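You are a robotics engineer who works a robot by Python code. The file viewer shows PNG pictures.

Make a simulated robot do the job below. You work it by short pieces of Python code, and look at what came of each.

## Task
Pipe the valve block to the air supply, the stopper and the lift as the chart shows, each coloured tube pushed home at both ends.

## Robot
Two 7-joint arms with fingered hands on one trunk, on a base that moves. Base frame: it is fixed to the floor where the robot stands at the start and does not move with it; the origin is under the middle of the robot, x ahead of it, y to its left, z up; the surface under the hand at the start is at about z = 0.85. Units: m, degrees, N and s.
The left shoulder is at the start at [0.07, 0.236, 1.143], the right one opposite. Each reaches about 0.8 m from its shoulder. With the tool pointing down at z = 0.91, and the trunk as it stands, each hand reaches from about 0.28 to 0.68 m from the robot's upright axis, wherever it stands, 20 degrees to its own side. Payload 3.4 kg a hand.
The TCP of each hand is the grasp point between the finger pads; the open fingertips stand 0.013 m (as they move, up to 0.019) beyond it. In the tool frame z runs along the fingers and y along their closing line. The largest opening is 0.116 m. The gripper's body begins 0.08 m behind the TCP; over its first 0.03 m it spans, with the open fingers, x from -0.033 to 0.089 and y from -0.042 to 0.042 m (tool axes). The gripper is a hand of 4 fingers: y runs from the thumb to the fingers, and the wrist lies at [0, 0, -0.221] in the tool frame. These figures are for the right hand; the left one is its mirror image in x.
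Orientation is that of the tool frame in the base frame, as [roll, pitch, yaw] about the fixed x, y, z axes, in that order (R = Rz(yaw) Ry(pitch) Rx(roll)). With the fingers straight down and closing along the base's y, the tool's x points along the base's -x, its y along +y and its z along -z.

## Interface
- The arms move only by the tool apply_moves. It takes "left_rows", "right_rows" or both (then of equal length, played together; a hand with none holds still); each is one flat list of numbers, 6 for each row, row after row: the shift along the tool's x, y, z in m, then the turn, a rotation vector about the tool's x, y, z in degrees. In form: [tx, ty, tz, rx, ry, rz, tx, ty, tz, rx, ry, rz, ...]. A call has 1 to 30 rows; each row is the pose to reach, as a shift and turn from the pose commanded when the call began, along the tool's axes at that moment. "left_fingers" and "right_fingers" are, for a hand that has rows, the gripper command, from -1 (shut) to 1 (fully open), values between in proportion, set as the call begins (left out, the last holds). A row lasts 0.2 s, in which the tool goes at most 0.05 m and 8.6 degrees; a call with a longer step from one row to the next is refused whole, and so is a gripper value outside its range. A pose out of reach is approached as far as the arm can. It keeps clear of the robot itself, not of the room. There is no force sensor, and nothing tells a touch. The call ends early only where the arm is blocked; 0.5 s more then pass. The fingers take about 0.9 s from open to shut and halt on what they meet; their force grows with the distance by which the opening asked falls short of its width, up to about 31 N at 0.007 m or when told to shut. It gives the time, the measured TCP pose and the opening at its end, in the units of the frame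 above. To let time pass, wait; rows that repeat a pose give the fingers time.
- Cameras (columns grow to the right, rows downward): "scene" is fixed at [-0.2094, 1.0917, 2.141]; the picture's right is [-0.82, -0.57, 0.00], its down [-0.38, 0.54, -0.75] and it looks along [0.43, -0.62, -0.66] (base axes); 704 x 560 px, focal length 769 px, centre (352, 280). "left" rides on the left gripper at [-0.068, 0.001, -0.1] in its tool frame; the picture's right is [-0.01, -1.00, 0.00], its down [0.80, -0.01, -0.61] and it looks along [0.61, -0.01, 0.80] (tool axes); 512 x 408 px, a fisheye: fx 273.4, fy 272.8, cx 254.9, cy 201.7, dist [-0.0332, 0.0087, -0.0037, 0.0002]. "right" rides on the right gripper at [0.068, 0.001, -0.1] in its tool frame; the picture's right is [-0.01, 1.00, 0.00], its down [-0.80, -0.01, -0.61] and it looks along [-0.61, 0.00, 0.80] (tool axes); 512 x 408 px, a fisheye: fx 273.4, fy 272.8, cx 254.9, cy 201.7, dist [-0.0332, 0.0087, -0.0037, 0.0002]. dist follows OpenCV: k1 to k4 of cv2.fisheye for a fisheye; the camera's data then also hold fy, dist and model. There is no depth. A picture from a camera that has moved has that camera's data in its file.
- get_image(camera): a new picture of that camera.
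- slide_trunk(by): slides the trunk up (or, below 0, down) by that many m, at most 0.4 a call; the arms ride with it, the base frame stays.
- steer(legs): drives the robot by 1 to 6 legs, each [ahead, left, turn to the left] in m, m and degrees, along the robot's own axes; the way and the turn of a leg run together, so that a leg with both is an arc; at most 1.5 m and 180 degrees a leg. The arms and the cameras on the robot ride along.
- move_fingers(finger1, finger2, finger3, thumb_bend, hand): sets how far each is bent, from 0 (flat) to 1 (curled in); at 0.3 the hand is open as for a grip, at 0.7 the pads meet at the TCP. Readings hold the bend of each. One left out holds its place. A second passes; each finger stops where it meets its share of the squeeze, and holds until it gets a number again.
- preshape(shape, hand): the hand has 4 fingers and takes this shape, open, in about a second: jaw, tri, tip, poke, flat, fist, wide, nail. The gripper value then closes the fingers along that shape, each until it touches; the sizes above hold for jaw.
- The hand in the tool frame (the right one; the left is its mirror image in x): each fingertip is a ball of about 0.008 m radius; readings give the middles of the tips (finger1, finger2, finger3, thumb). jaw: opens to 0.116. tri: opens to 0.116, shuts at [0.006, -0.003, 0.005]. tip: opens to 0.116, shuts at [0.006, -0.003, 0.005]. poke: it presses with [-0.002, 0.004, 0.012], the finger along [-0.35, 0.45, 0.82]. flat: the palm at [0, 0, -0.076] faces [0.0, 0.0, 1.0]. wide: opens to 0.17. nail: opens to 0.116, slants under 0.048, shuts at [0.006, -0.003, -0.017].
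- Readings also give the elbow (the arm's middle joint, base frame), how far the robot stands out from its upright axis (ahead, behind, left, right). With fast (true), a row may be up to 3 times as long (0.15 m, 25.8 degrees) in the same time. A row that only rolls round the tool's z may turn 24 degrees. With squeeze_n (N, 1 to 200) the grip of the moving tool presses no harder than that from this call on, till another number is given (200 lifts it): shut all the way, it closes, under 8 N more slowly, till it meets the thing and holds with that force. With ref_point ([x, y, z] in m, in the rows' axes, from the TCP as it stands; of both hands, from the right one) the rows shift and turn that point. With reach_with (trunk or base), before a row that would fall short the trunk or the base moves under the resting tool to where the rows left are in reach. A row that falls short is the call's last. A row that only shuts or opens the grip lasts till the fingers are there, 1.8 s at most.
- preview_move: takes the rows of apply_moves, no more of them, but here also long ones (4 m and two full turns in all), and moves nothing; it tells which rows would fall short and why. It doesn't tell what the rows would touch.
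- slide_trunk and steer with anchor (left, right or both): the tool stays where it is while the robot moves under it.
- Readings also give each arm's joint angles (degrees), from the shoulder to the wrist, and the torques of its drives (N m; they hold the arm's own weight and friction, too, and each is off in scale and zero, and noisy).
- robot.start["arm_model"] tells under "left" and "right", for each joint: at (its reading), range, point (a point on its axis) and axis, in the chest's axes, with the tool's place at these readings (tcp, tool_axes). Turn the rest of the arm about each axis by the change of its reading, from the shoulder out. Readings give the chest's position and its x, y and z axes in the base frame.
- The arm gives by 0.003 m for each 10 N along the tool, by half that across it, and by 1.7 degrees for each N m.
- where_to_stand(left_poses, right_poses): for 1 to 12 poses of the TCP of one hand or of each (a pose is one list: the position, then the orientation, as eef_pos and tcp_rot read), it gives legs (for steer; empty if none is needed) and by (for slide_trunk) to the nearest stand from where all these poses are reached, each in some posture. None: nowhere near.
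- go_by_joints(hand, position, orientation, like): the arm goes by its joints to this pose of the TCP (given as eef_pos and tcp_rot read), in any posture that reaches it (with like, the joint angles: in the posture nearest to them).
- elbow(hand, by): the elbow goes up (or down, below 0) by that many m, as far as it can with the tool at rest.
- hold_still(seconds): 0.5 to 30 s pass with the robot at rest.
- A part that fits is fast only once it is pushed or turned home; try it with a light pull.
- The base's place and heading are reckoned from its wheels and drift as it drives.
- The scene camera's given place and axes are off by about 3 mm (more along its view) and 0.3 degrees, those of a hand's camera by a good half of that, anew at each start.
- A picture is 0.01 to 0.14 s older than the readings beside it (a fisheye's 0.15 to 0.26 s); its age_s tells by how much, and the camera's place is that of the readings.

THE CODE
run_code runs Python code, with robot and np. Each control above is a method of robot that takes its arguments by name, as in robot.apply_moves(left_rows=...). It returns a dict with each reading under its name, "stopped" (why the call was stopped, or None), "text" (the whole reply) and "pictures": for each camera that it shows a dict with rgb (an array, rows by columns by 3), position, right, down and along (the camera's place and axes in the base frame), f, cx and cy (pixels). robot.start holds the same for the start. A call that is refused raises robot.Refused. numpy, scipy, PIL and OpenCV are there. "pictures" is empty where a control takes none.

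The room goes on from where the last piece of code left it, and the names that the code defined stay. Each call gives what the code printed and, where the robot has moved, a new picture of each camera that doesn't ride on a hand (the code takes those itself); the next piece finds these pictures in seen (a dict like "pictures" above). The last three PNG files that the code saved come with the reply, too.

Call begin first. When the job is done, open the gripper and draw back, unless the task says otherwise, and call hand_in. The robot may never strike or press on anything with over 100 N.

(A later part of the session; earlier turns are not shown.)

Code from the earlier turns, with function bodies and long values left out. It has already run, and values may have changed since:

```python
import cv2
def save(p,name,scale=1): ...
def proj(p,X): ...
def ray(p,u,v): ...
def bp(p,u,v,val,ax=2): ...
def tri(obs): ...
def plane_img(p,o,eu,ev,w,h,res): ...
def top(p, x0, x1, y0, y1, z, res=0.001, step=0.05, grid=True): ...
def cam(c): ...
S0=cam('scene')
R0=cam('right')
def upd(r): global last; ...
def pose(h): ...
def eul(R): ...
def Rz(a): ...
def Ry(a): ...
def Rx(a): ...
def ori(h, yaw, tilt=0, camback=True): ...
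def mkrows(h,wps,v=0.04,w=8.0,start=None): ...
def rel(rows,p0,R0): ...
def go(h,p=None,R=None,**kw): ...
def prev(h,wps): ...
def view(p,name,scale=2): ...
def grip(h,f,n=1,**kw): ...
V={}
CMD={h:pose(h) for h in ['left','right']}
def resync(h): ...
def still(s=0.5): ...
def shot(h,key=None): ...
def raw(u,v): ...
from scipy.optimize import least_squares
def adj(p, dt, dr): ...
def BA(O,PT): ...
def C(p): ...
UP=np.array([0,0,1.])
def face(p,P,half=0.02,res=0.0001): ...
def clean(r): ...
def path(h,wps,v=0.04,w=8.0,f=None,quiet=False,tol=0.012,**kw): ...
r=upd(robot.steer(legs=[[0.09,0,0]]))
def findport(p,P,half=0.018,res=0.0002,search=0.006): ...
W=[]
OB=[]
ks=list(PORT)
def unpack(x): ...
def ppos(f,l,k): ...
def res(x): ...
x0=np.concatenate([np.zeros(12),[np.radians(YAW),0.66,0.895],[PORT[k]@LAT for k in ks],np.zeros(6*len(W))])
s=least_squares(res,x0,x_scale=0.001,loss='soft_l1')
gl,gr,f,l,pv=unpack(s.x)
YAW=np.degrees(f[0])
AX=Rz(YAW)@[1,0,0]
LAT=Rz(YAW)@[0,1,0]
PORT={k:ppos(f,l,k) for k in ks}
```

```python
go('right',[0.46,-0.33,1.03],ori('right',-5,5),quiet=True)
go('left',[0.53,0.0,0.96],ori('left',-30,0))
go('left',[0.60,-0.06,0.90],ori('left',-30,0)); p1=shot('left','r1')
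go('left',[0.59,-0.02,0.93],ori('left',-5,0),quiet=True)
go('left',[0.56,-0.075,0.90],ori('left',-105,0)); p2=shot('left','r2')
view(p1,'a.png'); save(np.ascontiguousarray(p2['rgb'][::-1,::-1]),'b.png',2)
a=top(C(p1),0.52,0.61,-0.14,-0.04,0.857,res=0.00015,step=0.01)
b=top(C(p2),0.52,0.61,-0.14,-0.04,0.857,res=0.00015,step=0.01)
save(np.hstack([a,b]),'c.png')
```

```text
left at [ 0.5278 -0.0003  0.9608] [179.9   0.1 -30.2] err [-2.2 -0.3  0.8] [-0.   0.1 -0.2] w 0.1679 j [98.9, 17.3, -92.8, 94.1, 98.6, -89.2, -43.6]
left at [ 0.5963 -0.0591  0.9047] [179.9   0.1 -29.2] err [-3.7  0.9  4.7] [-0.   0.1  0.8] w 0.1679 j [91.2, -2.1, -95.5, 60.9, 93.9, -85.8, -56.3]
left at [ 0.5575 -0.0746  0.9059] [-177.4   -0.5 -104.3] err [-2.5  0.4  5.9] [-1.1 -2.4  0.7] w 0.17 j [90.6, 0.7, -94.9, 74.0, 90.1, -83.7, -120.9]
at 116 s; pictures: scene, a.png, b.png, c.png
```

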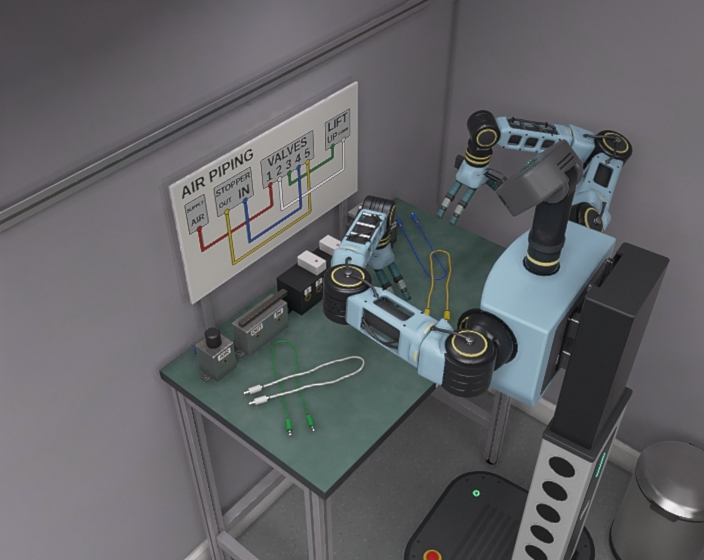

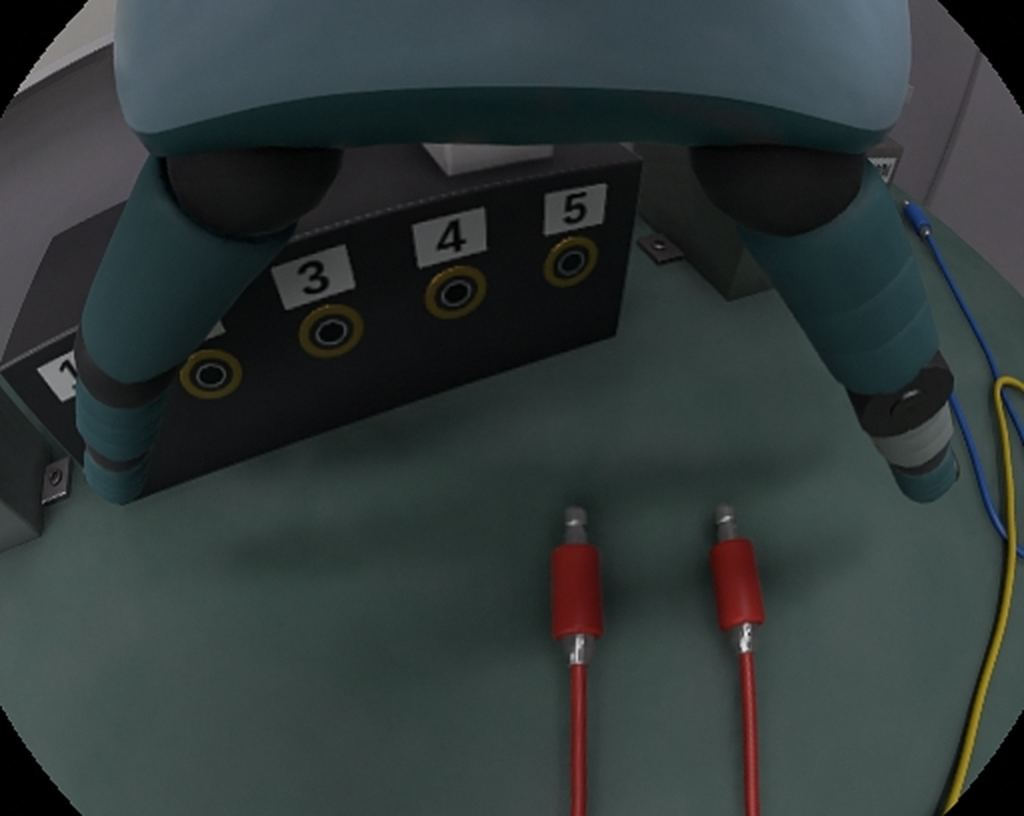

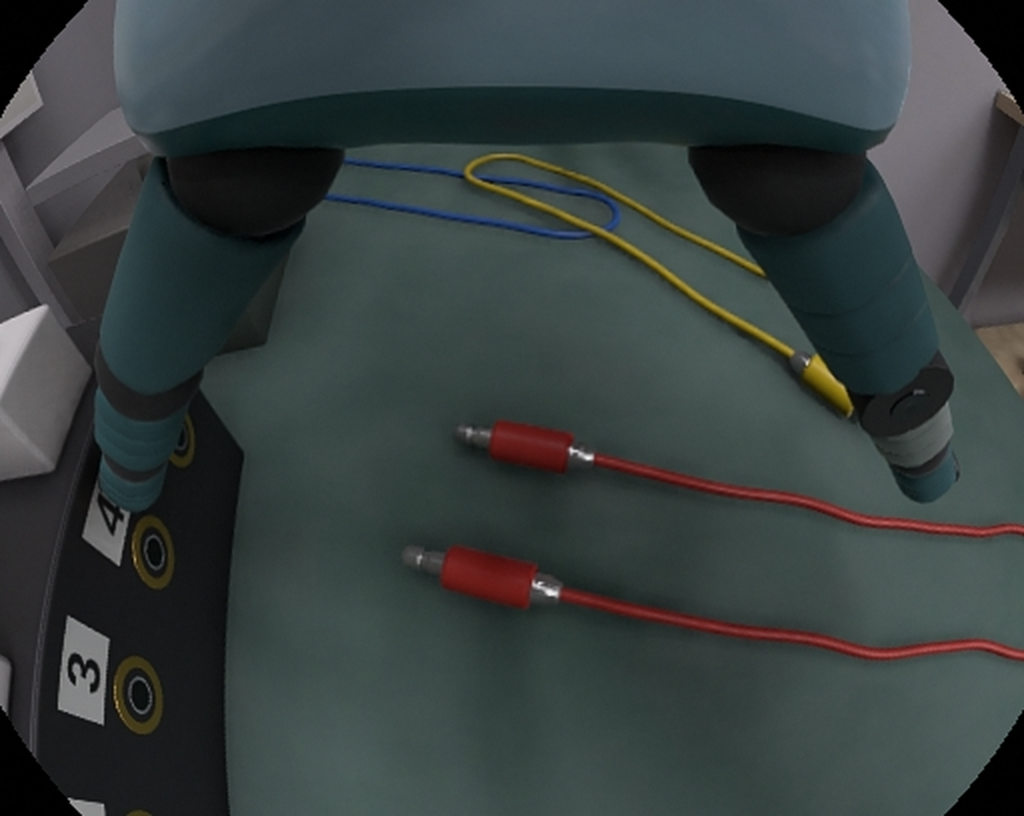

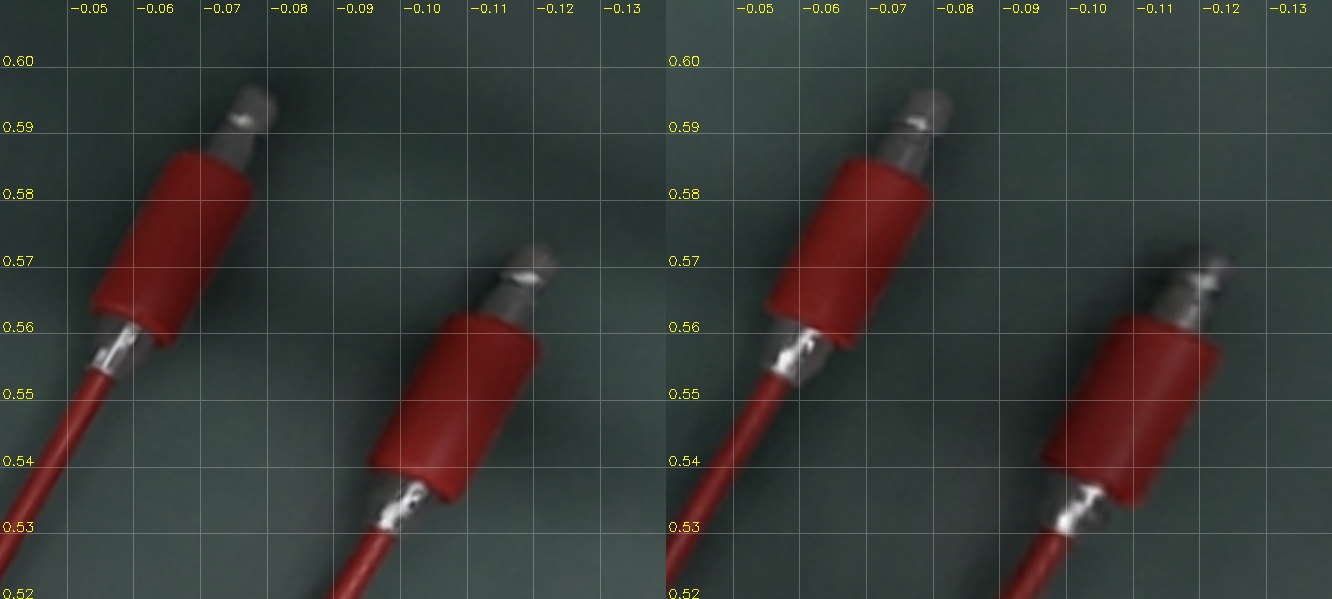

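```python
go('left',[0.55,-0.06,0.98],ori('left',-105,0),v=0.03)
upd(robot.preshape(shape='jaw',hand='left'))
go('left',[0.545,-0.055,0.95],ori('left',-29,0),f=-0.4)
upd(robot.preshape(shape='jaw',hand='right'))
# ---- plug model: s along axis, 0 = body centre
BL=0.013; BR=0.007; TIP=0.026; BALL=0.0033
COL={'red':lambda r,g,b:(r-np.maximum(g,b))/(r+g+b+20),
     'green':lambda r,g,b:(g-np.maximum(r,b))/(r+g+b+20),
     'blue':lambda r,g,b:(b-np.maximum(r,g))/(r+g+b+20),
     'yellow':lambda r,g,b:(np.minimum(r,g)-b)/(r+g+b+20),
     'white':lambda r,g,b:np.minimum(r,np.minimum(g,b))/255.}
def axis(yaw,pitch): return Rz(yaw)@Ry(-pitch)@np.array([1.,0,0])
def circ(c,a,s,r,n=24):
    u=np.cross(a,UP if abs(a[2])<0.9 else [1,0,0]);u/=np.linalg.norm(u); w=np.cross(a,u); t=np.linspace(0,2*np.pi,n,endpoint=False)
    return c+s*a+r*(np.cos(t)[:,None]*u+np.sin(t)[:,None]*w)
def hull(q,c,a,segs):
    pts=np.vstack([circ(c,a,s,r,32) for s,r in segs]); uv=proj(q,pts)
    idx=cv2.convexHull(uv.astype(np.float32),returnPoints=False)[:,0]; return uv[idx]
BODY=[(-BL,BR-0.0005),(-BL+0.0006,BR),(BL-0.0006,BR),(BL,BR-0.0005)]
def ballc(q,X,r):
    d=X-q['position']; d/=np.linalg.norm(d); return proj(q,circ(X,d,0,r))
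def crop(q,X,half=50,sc=6,plug=None,marks=(),rings=(),gain=1.0):
    uv=proj(q,X); u0,v0=int(round(uv[0]))-half,int(round(uv[1]))-half
    M=np.array([[sc,0,-u0*sc],[0,sc,-v0*sc]],float)
    im=cv2.warpAffine(q['rgb'],M,(2*half*sc,2*half*sc),flags=cv2.INTER_CUBIC)
    if gain!=1: im=(255*(im/255.)**(1/gain)).astype(np.uint8)
    T=lambda p:np.round((np.asarray(p)-[u0,v0])*sc*16).astype(np.int32)
    if plug is not None:
        c,a=plug
        cv2.polylines(im,[T(hull(q,c,a,BODY))],True,(0,255,255),1,cv2.LINE_AA,4)
        cv2.polylines(im,[T(ballc(q,c+(TIP-BALL)*a,BALL))],True,(0,255,255),1,cv2.LINE_AA,4)
        cv2.polylines(im,[T(proj(q,circ(c,a,-BL-0.008,0.003)))],True,(0,255,255),1,cv2.LINE_AA,4)
    for m in marks: cv2.circle(im,tuple(int(x) for x in T(proj(q,m))),24,(255,0,255),-1,cv2.LINE_AA,4)
    for P in rings:
        for r in (0.0037,0.0085): cv2.polylines(im,[T(proj(q,circ(P,AX,0,r,32)))],True,(255,0,255),1,cv2.LINE_AA,4)
    return np.ascontiguousarray(im[::-1,::-1]) if q.get('model')=='fisheye' else im
from scipy.ndimage import map_coordinates
def colmap(q,col):
    f=q['rgb'].astype(np.float32); return COL[col](f[...,0],f[...,1],f[...,2])
def edgepts(q,cm,c,a,rng,occ=None):
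    H=hull(q,c,a,BODY); cen=H.mean(0); P=[];N=[]
    for i in range(len(H)):
        p0,p1=H[i],H[(i+1)%len(H)]; L=np.linalg.norm(p1-p0)
        if L<1e-6: continue
        n=np.array([p1[1]-p0[1],p0[0]-p1[0]])/L
        if n@(p0-cen)<0:n=-n
        for t in (np.arange(max(1,int(L/1.2)))+0.5)/max(1,int(L/1.2)): P.append(p0+(p1-p0)*t);N.append(n)
    P=np.array(P);N=np.array(N); ts=np.arange(-rng,rng+.01,0.25)
    S=P[:,None]+ts[None,:,None]*N[:,None]; v=map_coordinates(cm,[S[...,1],S[...,0]],order=1)
    gr=v[:,:-4]-v[:,4:]; tm=ts[2:-2]; out=[]
    for i in range(len(P)):
        j=gr[i].argmax(); lo,hi=max(0,j-4),min(len(tm),j+5); w=np.maximum(gr[i,lo:hi]-0.5*gr[i,j],0)
        if w.sum()<=0: continue
        out.append((*(P[i]+N[i]*(w@tm[lo:hi])/w.sum()),gr[i,j]))
    out=np.array(out); ok=out[:,2]>0.45*np.percentile(out[:,2],70)
    if occ is not None: ok&=~occ(out[:,:2])
    return out[ok,:2]
def sdist(H,E):
    cen=H.mean(0); D=np.roll(H,-1,0)-H; n=np.stack([D[:,1],-D[:,0]],1); L=np.linalg.norm(n,axis=1); k=L>1e-7; n=n[k]/L[k,None]; H=H[k]
    n*=np.sign(((H-cen)*n).sum(1))[:,None]
    return (((E[:,None]-H[None])*n[None]).sum(2)).max(1)
def fitplug(qs,col,c,yaw,pitch=0,sig=(0.01,0.01,0.0003,20,0.5),rngs=(7,5,3,2.5),occs=None,pr=True):
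    x0=np.array([*c,yaw,pitch],float); x=x0.copy(); cms=[colmap(q,col) for q in qs]; sc=np.array([1e-3,1e-3,1e-3,1,1])
    for rg in rngs:
        Es=[edgepts(q,cm,x[:3],axis(*x[3:]),rg,None if occs is None else occs[i]) for i,(q,cm) in enumerate(zip(qs,cms))]
        def res(d):
            y=x+d[:5]*sc; r=[(y-x0)/np.array(sig),d[5:]/0.3]
            for i,(q,E) in enumerate(zip(qs,Es)): r.append((sdist(hull(q,y[:3],axis(*y[3:]),BODY),E)-d[5+i])/0.5)
            return np.concatenate(r)
        s=least_squares(res,np.zeros(5+len(qs)),loss='soft_l1',diff_step=None,jac='3-point',x_scale=1.0); x=x+s.x[:5]*sc
    if pr: print('fit',x[:3],x[3:].round(1),'n',[len(E) for E in Es],'bias',s.x[5:].round(2),'med %.2fpx'%(np.median(abs(s.fun[5+len(qs):]))*0.5))
    return x[:3],x[3],x[4]
p3=shot('left')
ims=[]
for c0 in ([0.572,-0.066,0.857],[0.549,-0.108,0.857]):
    for q in (C(p1),C(p2)):
        c,yw,pt=fitplug([q],'red',c0,-29); ims.append(crop(q,c,50,4,plug=(c,axis(yw,pt))))
    fitplug([C(p1),C(p2)],'red',c0,-29,sig=(.01,.01,.01,20,20))
save(np.vstack([np.hstack(ims[:2]),np.hstack(ims[2:])]),'a.png'); view(p3,'b.png')
```

```text
left at [ 0.5505 -0.0609  0.9841] [ 179.8   -0.2 -104.9] err [ 0.5 -0.9  4.1] [-0.1  0.2  0.1] w 0.1689 j [96.5, 3.2, -87.8, 75.9, 95.9, -93.9, -121.9]
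left at [ 0.5424 -0.0557  0.95  ] [-179.9    0.1  -29.1] err [-2.6 -0.7  0. ] [ 0.1  0.  -0.1] w 0.0344 j [96.3, 4.9, -93.2, 80.0, 96.6, -88.5, -44.3]
fit [ 0.5726 -0.0657  0.8568] [-29.   0.] n [100] bias [-0.45] med 0.15px
fit [ 0.5723 -0.0672  0.8568] [-28.9   0.6] n [105] bias [-0.46] med 0.18px
fit [ 0.572  -0.0647  0.8624] [-27.9   5.6] n [108, 107] bias [-0.98 -0.92] med 0.26px
fit [ 0.5489 -0.108   0.8567] [-28.9   0.2] n [98] bias [-0.48] med 0.14px
fit [ 0.5489 -0.1094  0.8568] [-28.5   0.5] n [96] bias [-0.54] med 0.19px
fit [ 0.5493 -0.106   0.8614] [-26.7   4.5] n [101, 105] bias [-0.88 -0.87] med 0.29px
at 122 s; pictures: scene, a.png, b.png
```

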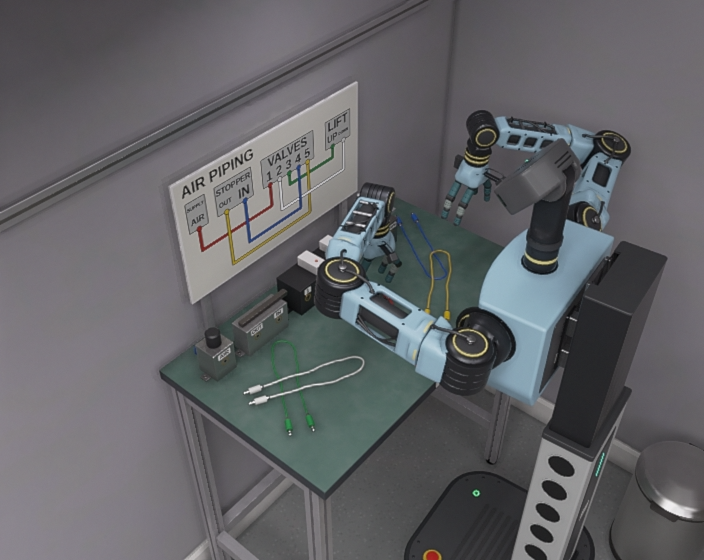

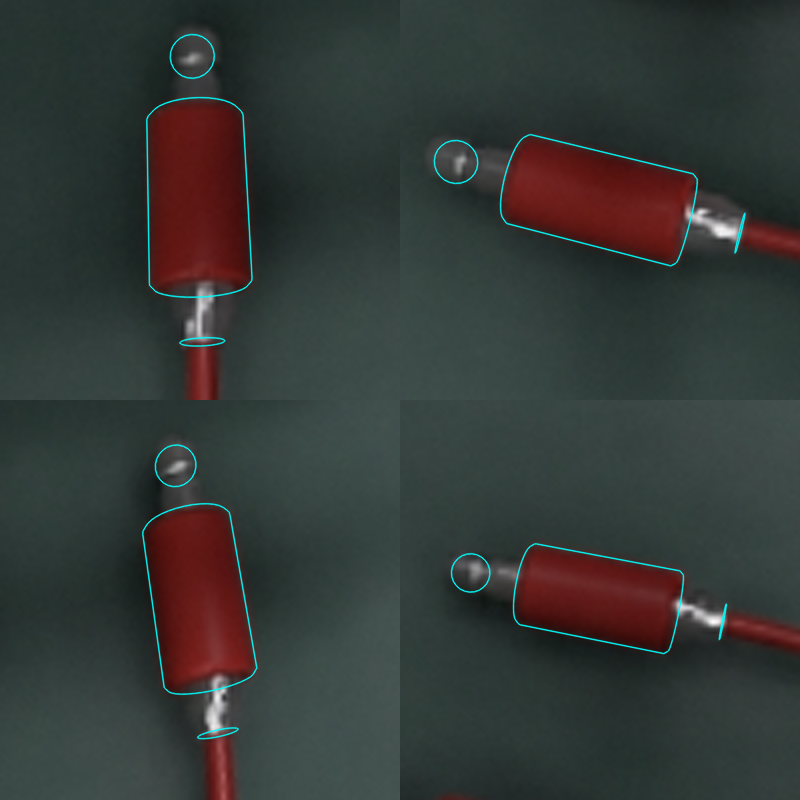

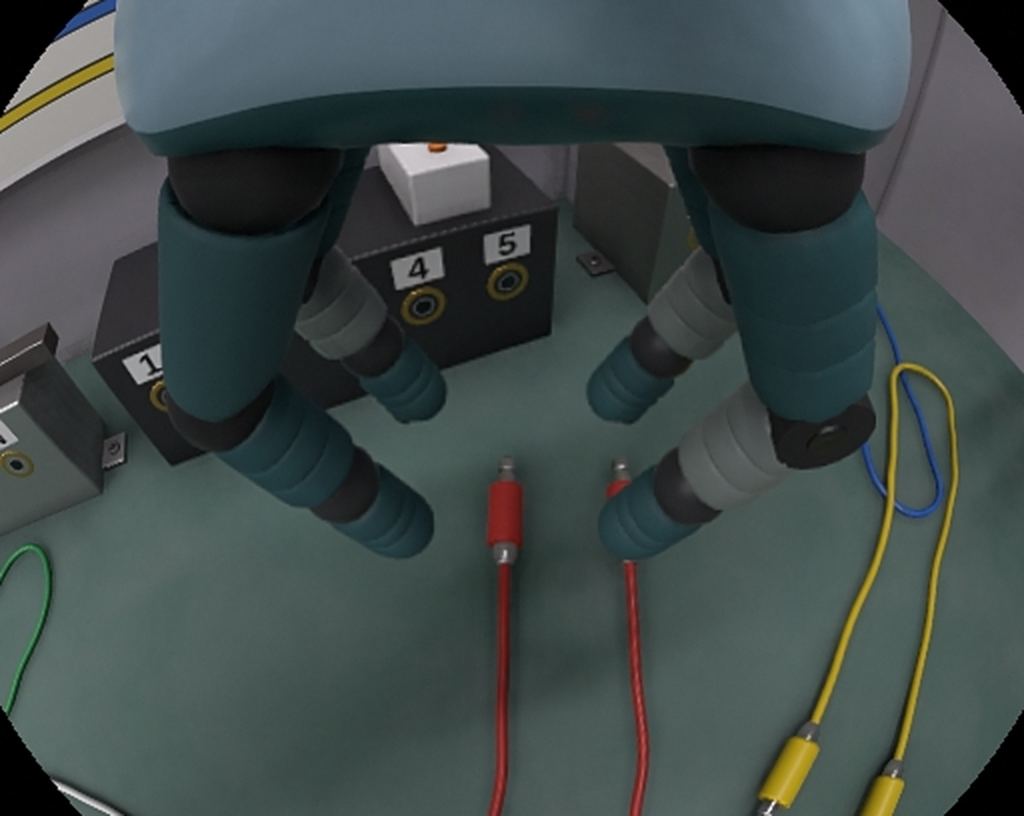

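```python
BL=0.0127; BR=0.0068; TIP=0.027
BODY=[(-BL,BR-0.0005),(-BL+0.0006,BR),(BL-0.0006,BR),(BL,BR-0.0005)]
SG={'left':1.,'right':-1.}
FR={'left':(1,2),'right':(1,2)}   # front pair = finger2, finger3
def pinch(h): return np.array([0.019*SG[h],0,0.005])
def servo(h,p,R=None,n=2,tol=0.0007,quiet=True,**kw):
    # bring the measured pose to p
    go(h,p,R,quiet=True,**kw)
    for i in range(n):
        still(0.5); e=p-pose(h)[0]
        if np.linalg.norm(e)<tol: break
        go(h,CMD[h][0]+np.clip(e,-0.004,0.004)*0.8,None,quiet=True)
    print(h,'servo err',((pose(h)[0]-p)*1000).round(1),'cmd-p',((CMD[h][0]-p)*1000).round(1))
def intool(q,c,a):
    P,R=q['tcp']; return R.T@(c-P),R.T@a
c,yw,pt=fitplug([C(p3)],'red',[0.5725,-0.066,0.857],-29)
R=ori('left',yw,0); a=axis(yw,0)
G=c-0.002*a; G[2]=0.8587; T=G-R@pinch('left')
servo('left',T+[0,0,0.012],R,f=-0.5,v=0.025)
p=shot('left'); q=C(p); c,yw,pt=fitplug([q],'red',c,yw); print(intool(q,c,axis(yw,pt)),p['tips'])
view(p,'a.png'); save(crop(q,c,70,6,plug=(c,axis(yw,pt)),marks=[p['tcp'][0]+p['tcp'][1]@t for t in p['tips']]),'b.png')
```

```text
fit [ 0.5718 -0.0656  0.857 ] [-29.2   0. ] n [71] bias [-0.13] med 0.09px
left servo err [-0.6  0.2  0.1] cmd-p [0. 0. 0.]
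fit [ 0.5727 -0.0665  0.8572] [-29.2   0.4] n [85] bias [-0.21] med 0.37px
(array([0.0228, 0.0004, 0.0187]), array([ 1.    , -0.0002, -0.009 ])) [[-0.0185  0.0225  0.0046]
 [ 0.0187  0.0226  0.0047]
 [ 0.0189 -0.0223  0.0052]
 [-0.0193 -0.0215  0.005 ]]
at 124 s; pictures: scene, a.png, b.png
```

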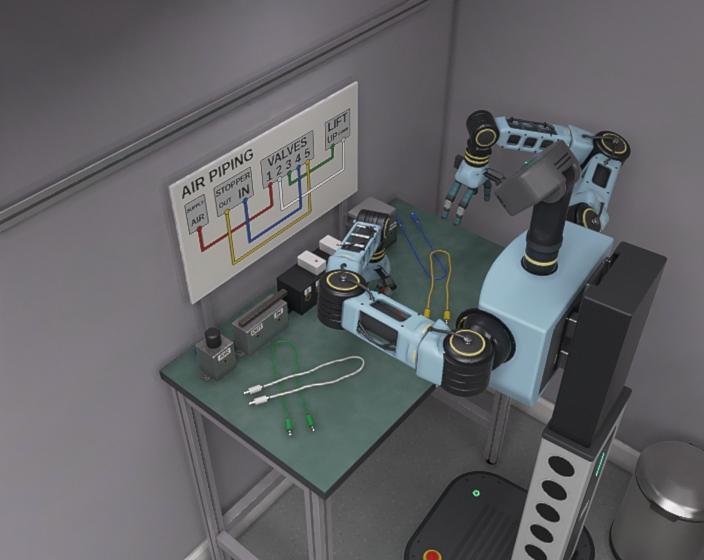

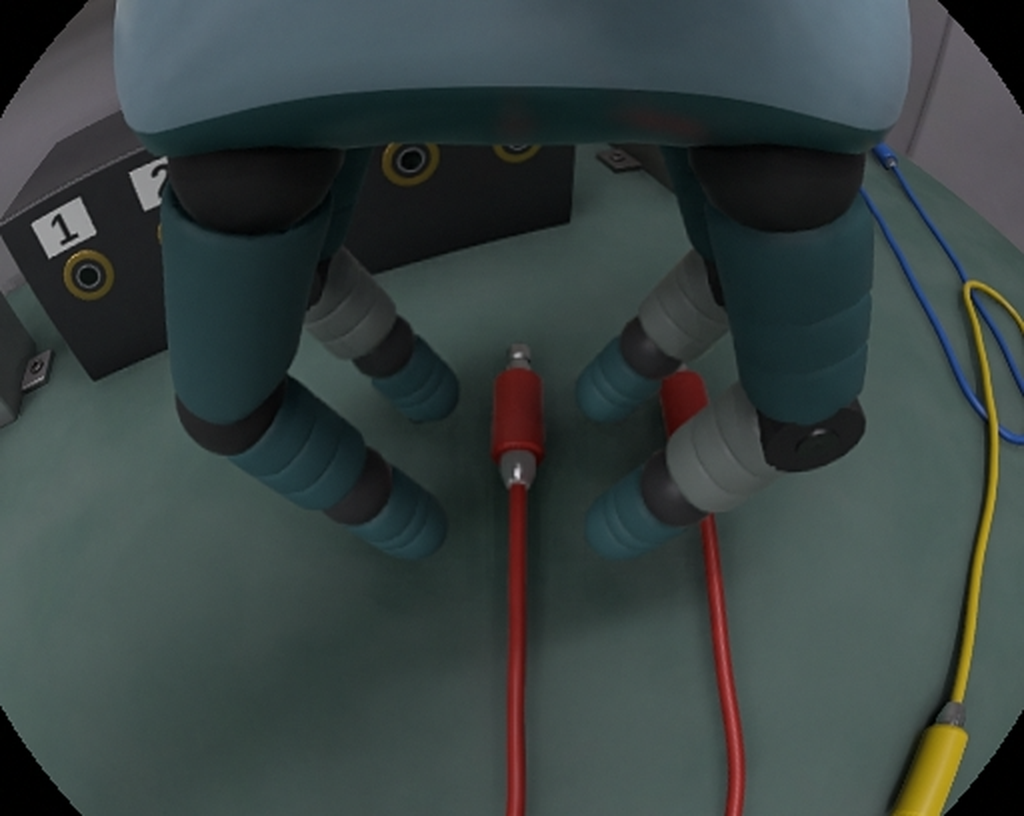

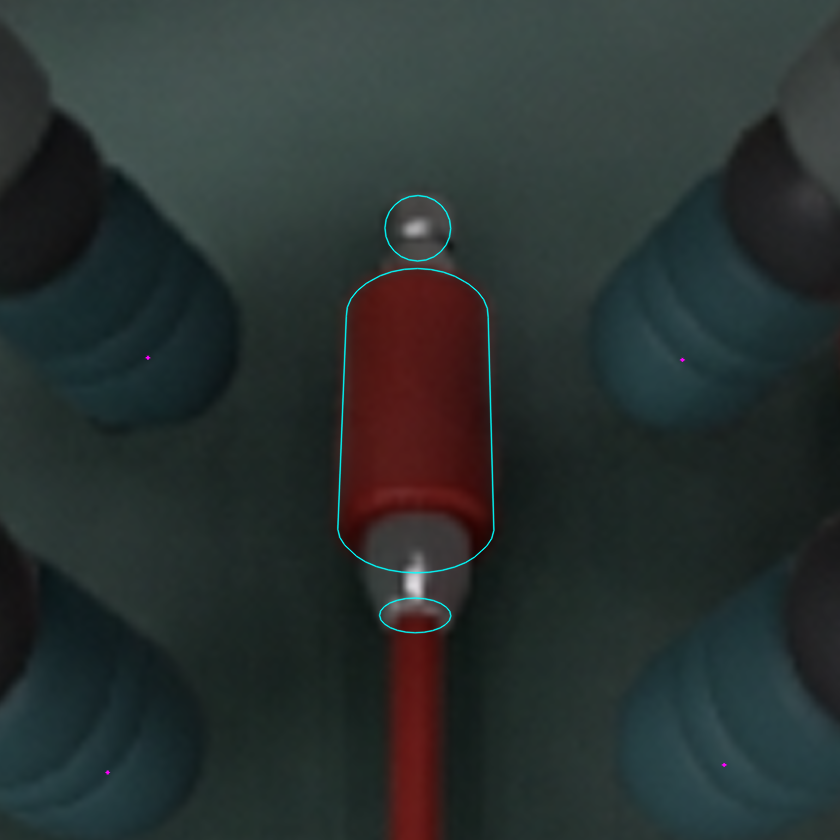

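```python
a=axis(yw,0); G=c-0.002*a; G[2]=0.8585; T=G-R@pinch('left')
servo('left',T,None,v=0.006)
r=grip('left',-1); print(r['left_fingertips'],r['left_gripper_width'],r['left_bend'],pose('left')[0]-T)
p=shot('left'); i1=crop(C(p),c,70,4,marks=[p['tcp'][0]+p['tcp'][1]@t for t in p['tips']])
go('left',CMD['left'][0]+[0,0,0.04],v=0.008)
p=shot('left'); print(p['tips']); i2=crop(C(p),c+[0,0,0.04],70,4,marks=[p['tcp'][0]+p['tcp'][1]@t for t in p['tips']])
save(np.hstack([i1,i2]),'b.png'); view(p,'a.png')
```

```text
left servo err [-0.  -0.5  1. ] cmd-p [-0.4  0.  -2.2]
[[-0.0188, 0.0141, 0.0057], [0.0191, 0.0208, 0.0063], [0.0189, -0.0144, 0.0051], [-0.0181, -0.0125, 0.0056]] 0.0119 [0.66, 0.62, 0.66, 0.67] [-0.0025 -0.0028  0.0017]
left at [ 0.5536 -0.0583  0.9026] [180.    0.2 -29.1] err [-0.4 -2.   1.3] [0.1 0.2 0.1] w 0.0001 j [91.9, 3.4, -96.3, 76.6, 93.2, -84.4, -46.2]
[[-0.0189  0.0077  0.0069]
 [ 0.0185  0.0155  0.0055]
 [ 0.019  -0.0096  0.0046]
 [-0.0189 -0.0032  0.0047]]
at 132 s; pictures: scene, b.png, a.png
```

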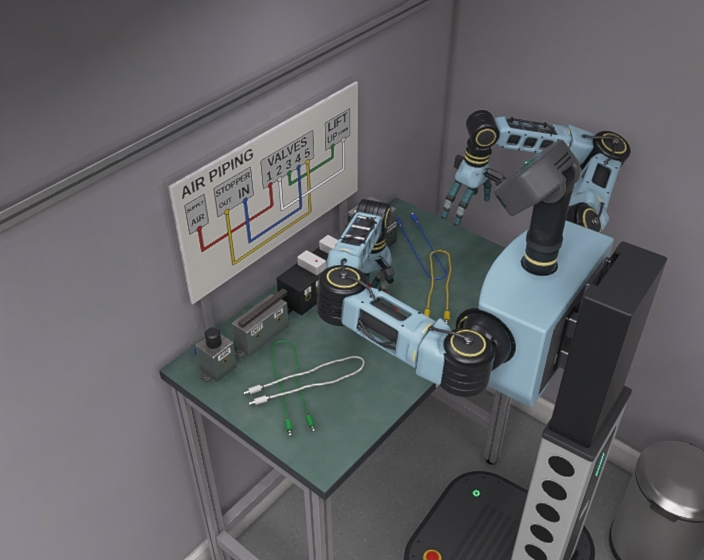

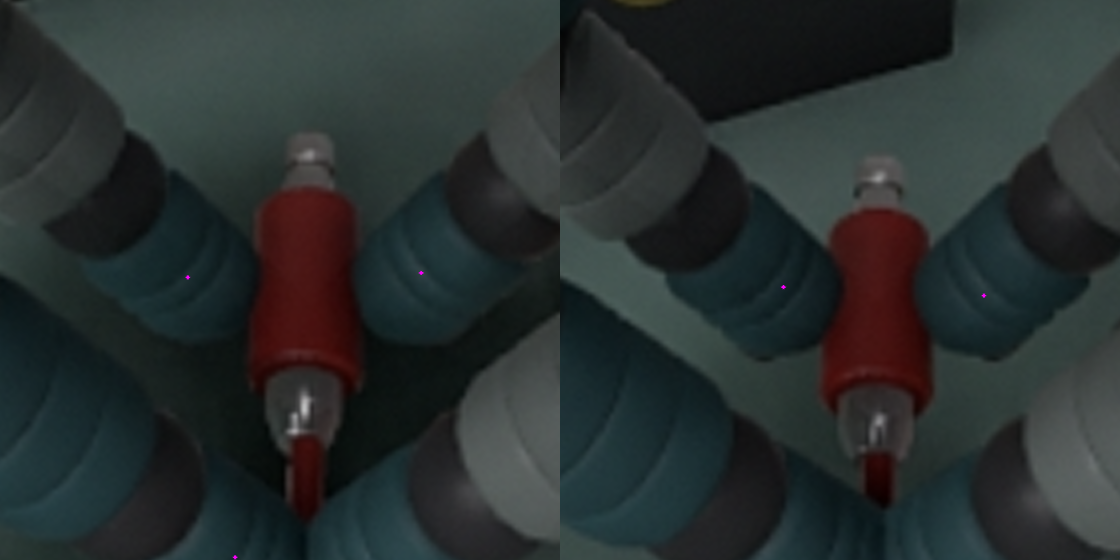

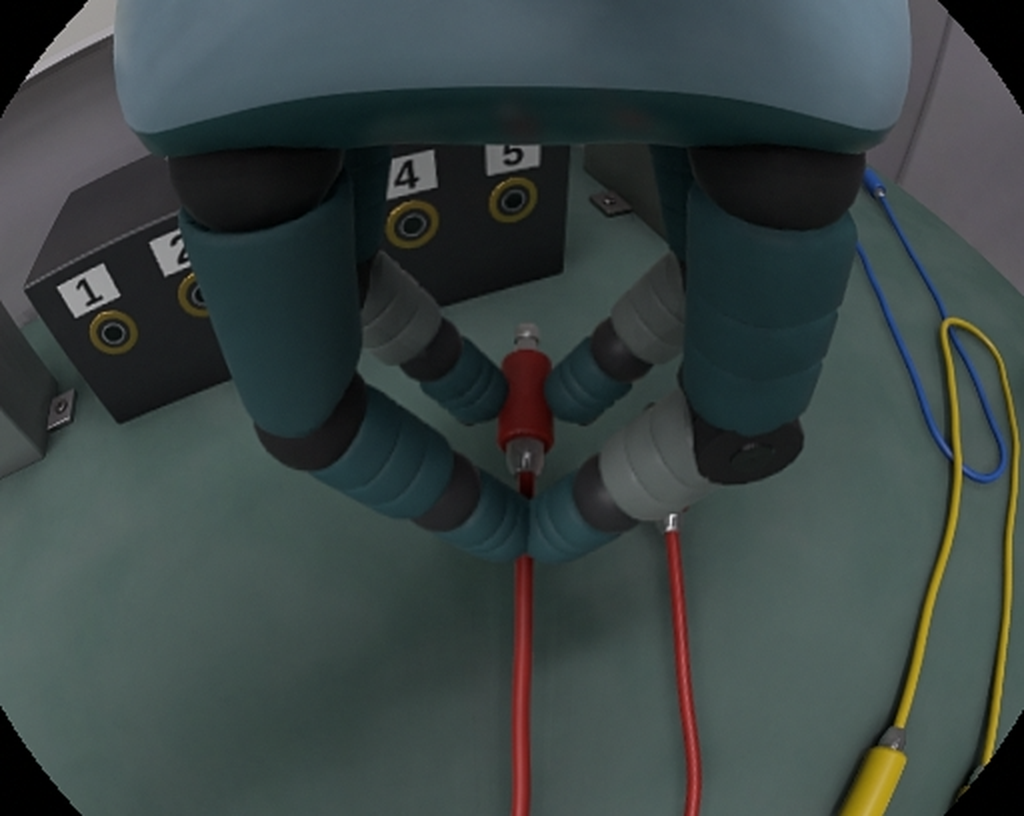

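```python
def mkocc(q,c,a,holder=None):
    Hn=hull(q,c,a,[(-BL,0.0052),(-BL-0.008,0.0035),(-BL-0.02,0.002)])
    Hs=[Hn]
    if holder is not None:
        P,Rr=holder['tcp']
        for t in holder['tips']:
            X=P+Rr@t; X2=P+Rr@(t+np.array([0,np.sign(t[1])*0.02,-0.018]))
            pts=np.vstack([ballc(q,X,0.0095),ballc(q,X2,0.0095)]); Hs.append(pts[cv2.convexHull(pts.astype(np.float32),returnPoints=False)[:,0]])
    def occ(E):
        m=np.zeros(len(E),bool)
        for H in Hs: m|=sdist(H,E)<1.5
        return m
    return occ
def inhand(p,col,init=None,pr=True):
    h=p['hand']; q=C(p); P,Rr=p['tcp']; t=(p['tips'][1]+p['tips'][2])/2
    if init is None: ct=np.array([0.021*SG[h],t[1],0.0065]); at=np.array([SG[h],0,0])
    else: ct,at=init
    c=P+Rr@ct; a=Rr@at; yw=np.degrees(np.arctan2(a[1],a[0])); pt=np.degrees(np.arcsin(a[2]))
    for it in range(2):
        c2=np.array([c[0],c[1],(P+Rr@ct)[2]])
        c,yw,pt=fitplug([q],col,c2,yw,pt,sig=(.01,.01,.0004,20,15),occs=[mkocc(q,c,axis(yw,pt),p)],rngs=(5,3) if it==0 else (2.5,2.5),pr=pr and it==1)
    return c,yw,pt
go('left',[0.56,0.0,0.93],ori('left',YAW,0),v=0.02)
go('left',PORT['1']-AX*(0.021+TIP+0.03)+[0,0,0.0065],None,v=0.02)
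p=shot('left'); c,yw,pt=inhand(p,'red'); print(intool(C(p),c,axis(yw,pt)))
i1=crop(C(p),c,60,5,plug=(c,axis(yw,pt)),rings=[PORT['1']],gain=1.4)
prev('right',[([0.55,-0.16,0.97],ori('right',30,20)),([0.585,-0.10,0.92],ori('right',70,25))])
save(i1,'b.png'); view(p,'a.png')
```

```text
left at [ 0.5597 -0.0016  0.9288] [179.9  -0.2  -4.6] err [-0.3 -1.6 -1.2] [-0.1 -0.2 -0.1] w 0.0001 j [95.5, 14.8, -96.0, 86.4, 95.4, -85.5, -23.4]
left at [0.5894 0.0525 0.9019] [179.9  -0.1  -4.6] err [-1.6 -0.8  0.4] [-0.1 -0.1 -0.1] w 0.0001 j [92.4, 21.5, -97.3, 85.1, 92.7, -83.5, -31.3]
fit [0.6071 0.048  0.8953] [-5.6 -2.6] n [29] bias [-0.74] med 0.11px
(array([0.0182, 0.0028, 0.0066]), array([0.9988, 0.0179, 0.0466]))
every row is in reach
right fingertips at the last pose, as now bent (base frame): [[0.516, -0.087, 0.91], [0.527, -0.055, 0.926], [0.653, -0.101, 0.926], [0.641, -0.133, 0.909]]
at 136 s; pictures: scene, b.png, a.png
```

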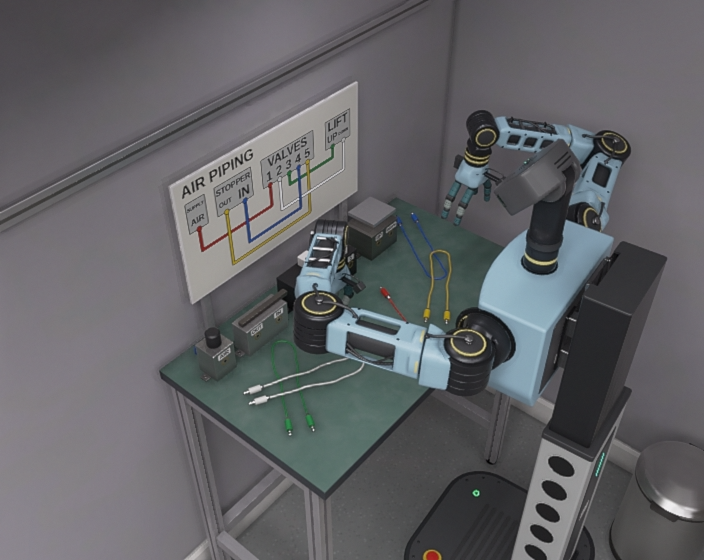

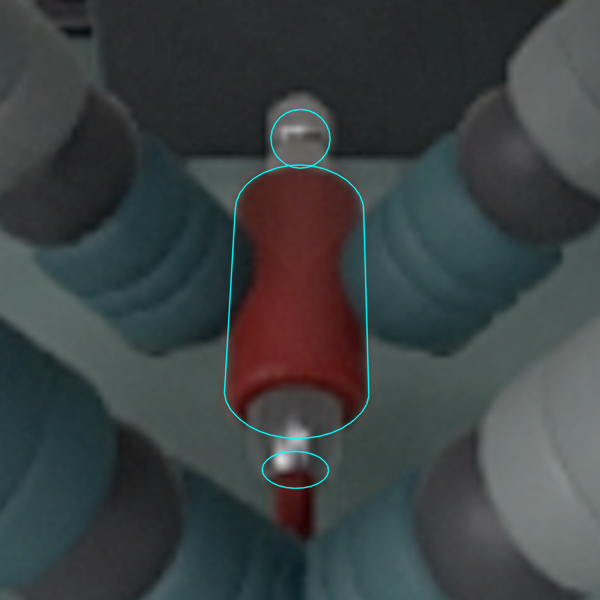

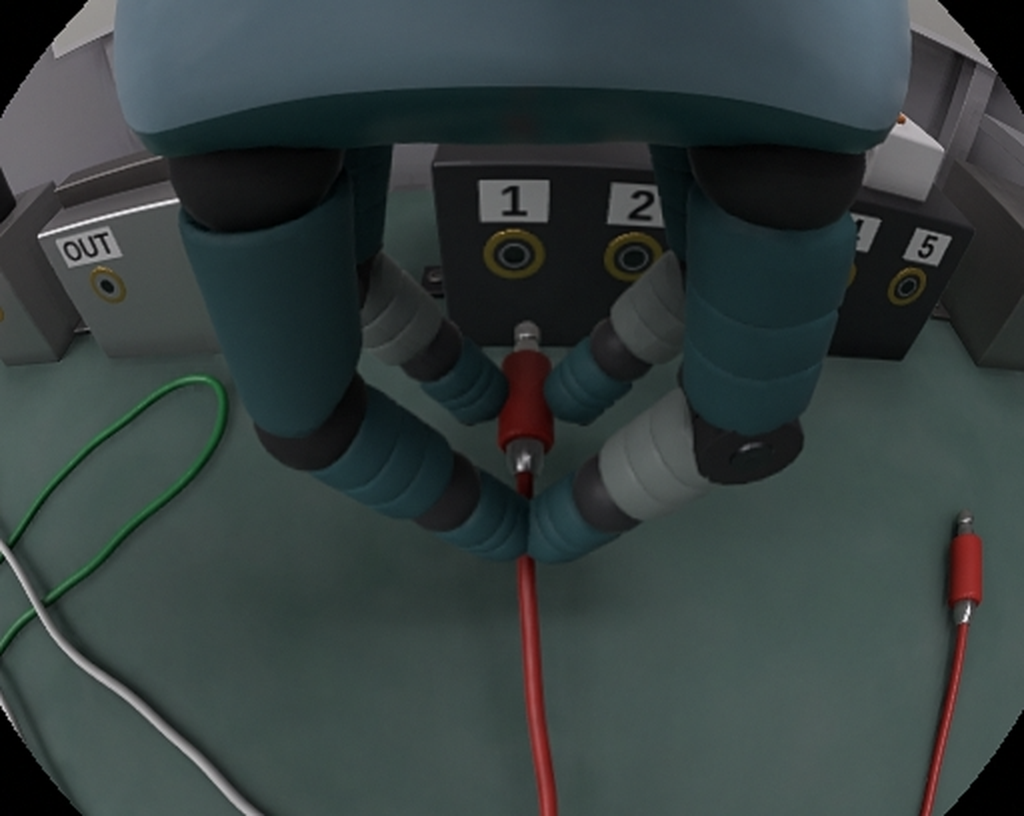

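```python
path('right',[([0.52,-0.18,0.97],ori('right',35,20)),([0.575,-0.085,0.92],ori('right',72,30))],f=0.0,v=0.03)
s_=shot('right'); p=shot('left'); 
save(np.ascontiguousarray(s_['rgb'][::-1,::-1]),'a.png',2)
save(crop(C(s_),c,50,8,plug=(c,axis(yw,pt)),rings=[PORT['1']],gain=1.4),'b.png')
```

```text
right at [ 0.5758 -0.086   0.9173] [ 179.9   30.3 -108.1] err [ 0.8 -1.  -2.7] [ 0.3 -0.  -0. ] w 0.0573 j [104.7, 48.9, -114.4, 109.3, 104.8, -45.3, -109.4]
at 141 s; pictures: scene, a.png, b.png
```

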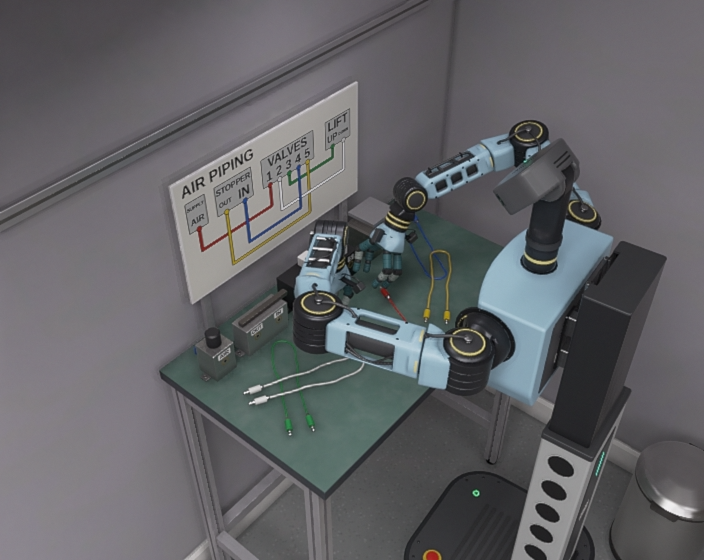

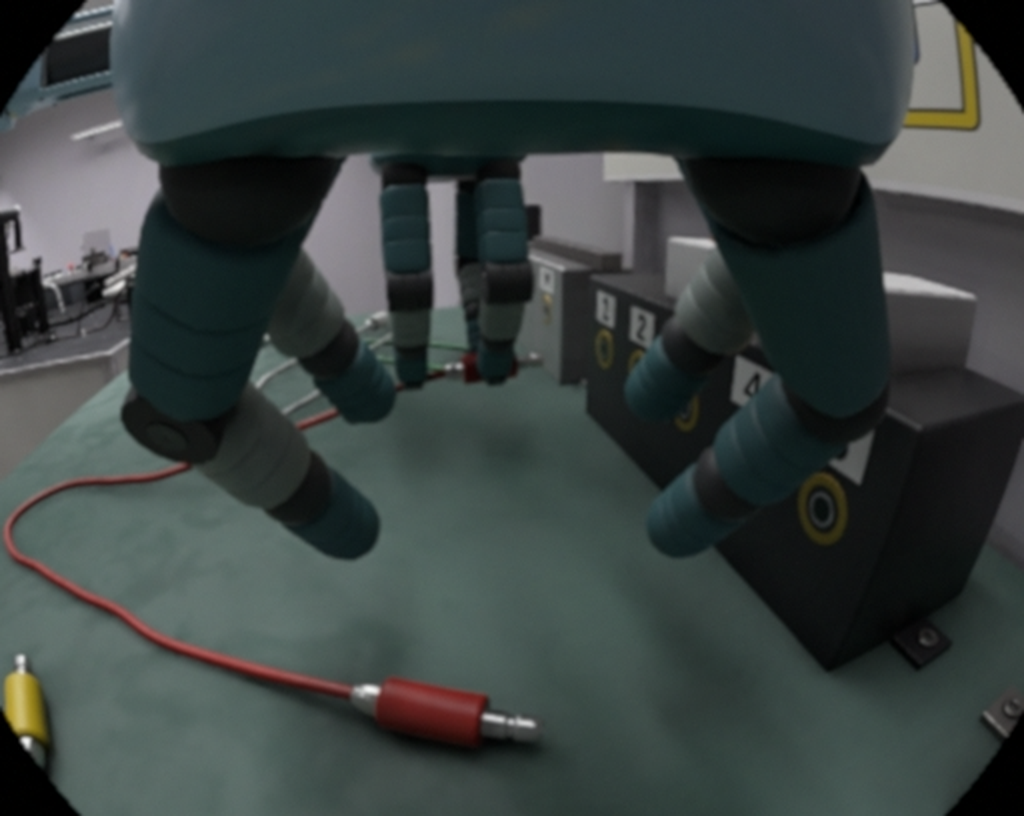

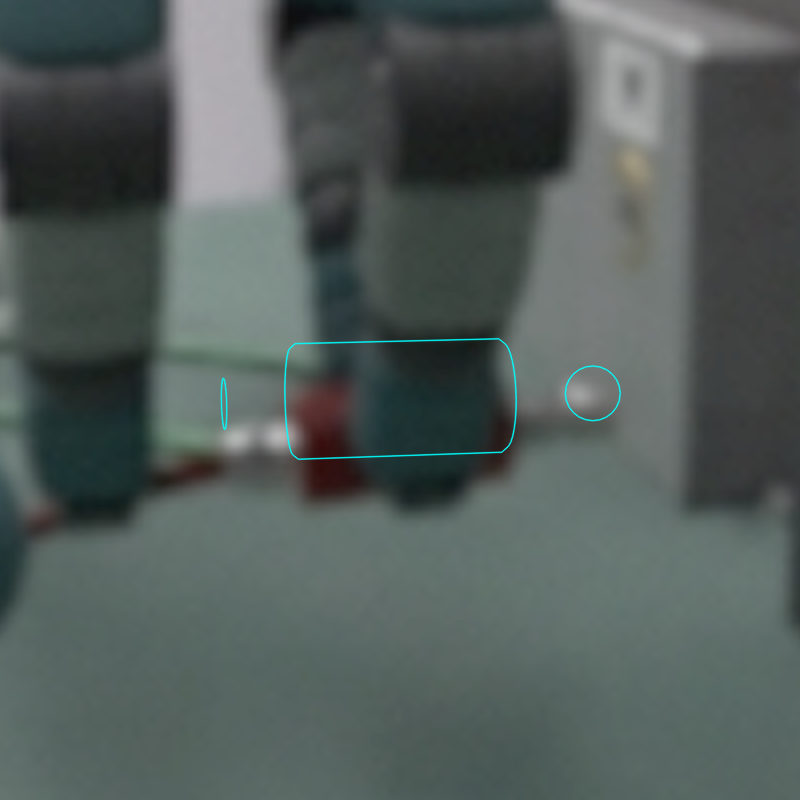

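```python
def refine(p,keys=None,pr=True,minsc=0.72):
    q=C(p); ob=[]
    for k in (keys or PORT):
        uv=proj(q,PORT[k]); d=PORT[k]-q['position']
        if 20<uv[0]<490 and 20<uv[1]<335 and np.linalg.norm(d)<0.36:
            hc,rc,sc=findport(q,PORT[k]); cosang=d@AX/np.linalg.norm(d)
            if sc>minsc and np.linalg.norm(rc-PORT[k])<0.007:
                ob.append((k,proj(q,hc) if cosang>0.55 else proj(q,rc-AX*0.0),0 if cosang>0.55 else 0.0004))
    if not ob:
        if pr: print('no ports'); 
        return q
    def res(x):
        qq=adj(q,x[:3]*1e-3,np.radians(x[3:]))
        return np.concatenate([x[:3]/0.8,x[3:]/0.13]+[(proj(qq,PORT[k]-AX*o)-uv)/0.25 for k,uv,o in ob])
    s=least_squares(res,np.zeros(6),loss='soft_l1'); x=s.x
    if pr: print('refine',p['hand'],[o[0] for o in ob],x.round(2),(s.fun[6:]*0.25).round(1))
    q2=adj(q,x[:3]*1e-3,np.radians(x[3:]))
    # the hand's pose moves along with its camera
    M=np.stack([q['right'],q['down'],q['along']],1); M2=np.stack([q2['right'],q2['down'],q2['along']],1); D=M2@np.linalg.inv(M)
    q2['tcp']=(q2['position']+D@(p['tcp'][0]-q['position']),D@p['tcp'][1])
    return q2
def uncrop(q,X,half,sc,u,v):
    uv=proj(q,X); u0,v0=int(round(uv[0]))-half,int(round(uv[1]))-half; n=2*half*sc
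    return u0+(n-1-u)/sc, v0+(n-1-v)/sc
qL=refine(p); qR=refine(s_)
P,Rr=qL['tcp']; c0=P+Rr@[0.019,0.003,0.0075]
save(np.hstack([crop(qL,c0,45,8,gain=1.6),crop(qR,c0,36,10,gain=1.6,marks=[P+Rr@t for t in p['tips']],rings=[PORT['IN'],PORT['1']])]),'b.png')
```

```text
refine left ['OUT', '1', '2'] [ 0.6   0.33  0.59 -0.01  0.02  0.02] [-0.   0.  -0.   0.   0.1 -0. ]
refine right ['5'] [-0.95  1.21 -0.28 -0.04 -0.05 -0.03] [-0.  0.]
at 141 s; pictures: b.png
```

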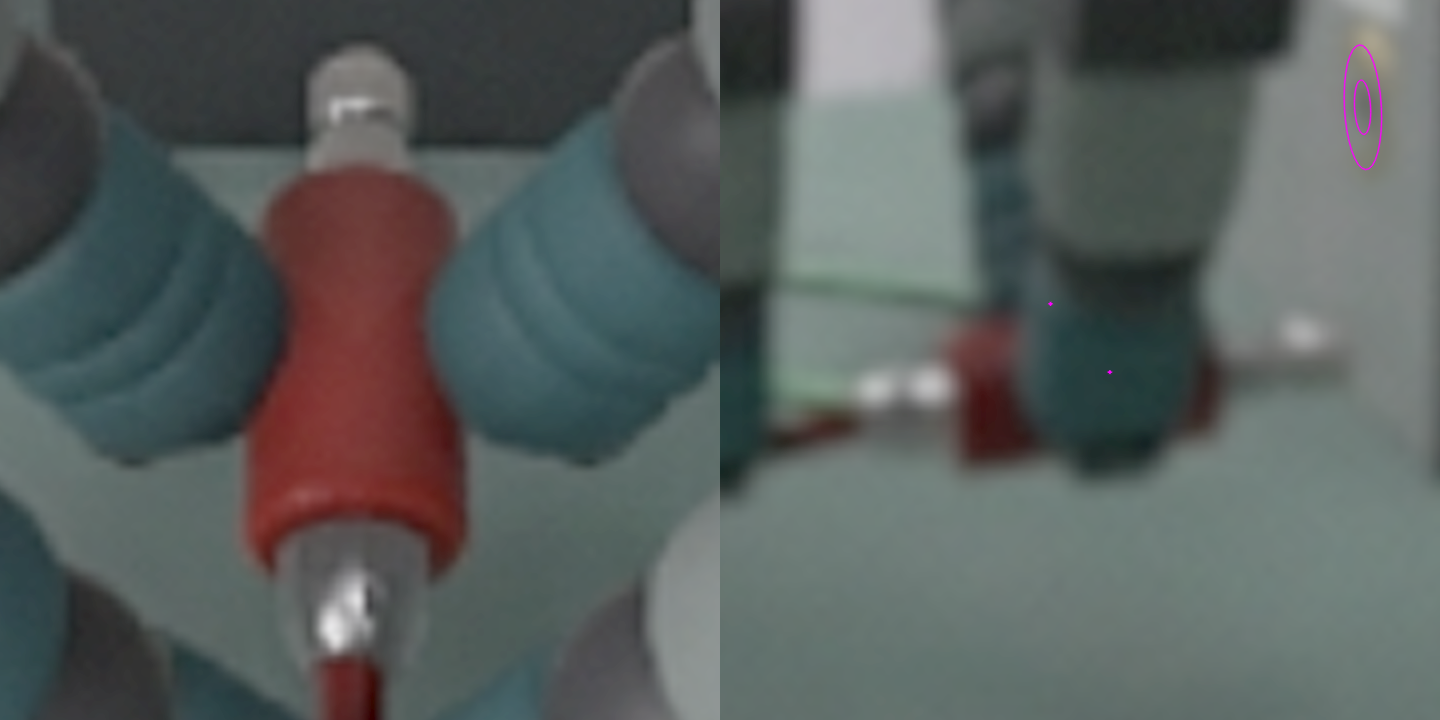

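```python
def tri2(qL,qR,c0,l,r,cl=(45,8),cr=(36,10)):
    return tri([(qL,*uncrop(qL,c0,*cl,*l)),(qR,*uncrop(qR,c0,*cr,*r))])
tb,e1=tri2(qL,qR,c0,(361,95),(590,347)); nb,e2=tri2(qL,qR,c0,(350,672),(138,418))
d=tb-nb; print(tb,nb,e1,e2,np.linalg.norm(d),np.degrees(np.arctan2(d[1],d[0])),np.degrees(np.arcsin(d[2]/np.linalg.norm(d))))
print(Rr.T@(tb-P),Rr.T@(nb-P))
a=d/np.linalg.norm(d); c=tb-a*(TIP-BALL); print(Rr.T@(c-P))
save(np.hstack([crop(qL,c0,45,8,gain=1.6,plug=(c,a)),crop(qR,c0,36,10,gain=1.6,plug=(c,a))]),'b.png')
```

```text
[0.6316 0.0467 0.8941] [0.5877 0.0511 0.8901] [array([ 0.1, -0.8]), array([-0.3,  0.4])] [array([ 0. , -0.5]), array([-0.2,  0.1])] 0.044288410660088144 -5.681456307238386 5.124905727308075
[0.0418 0.0034 0.0072] [-0.0023  0.0026  0.011 ]
[0.0182 0.003  0.0092]
at 141 s; pictures: b.png
```

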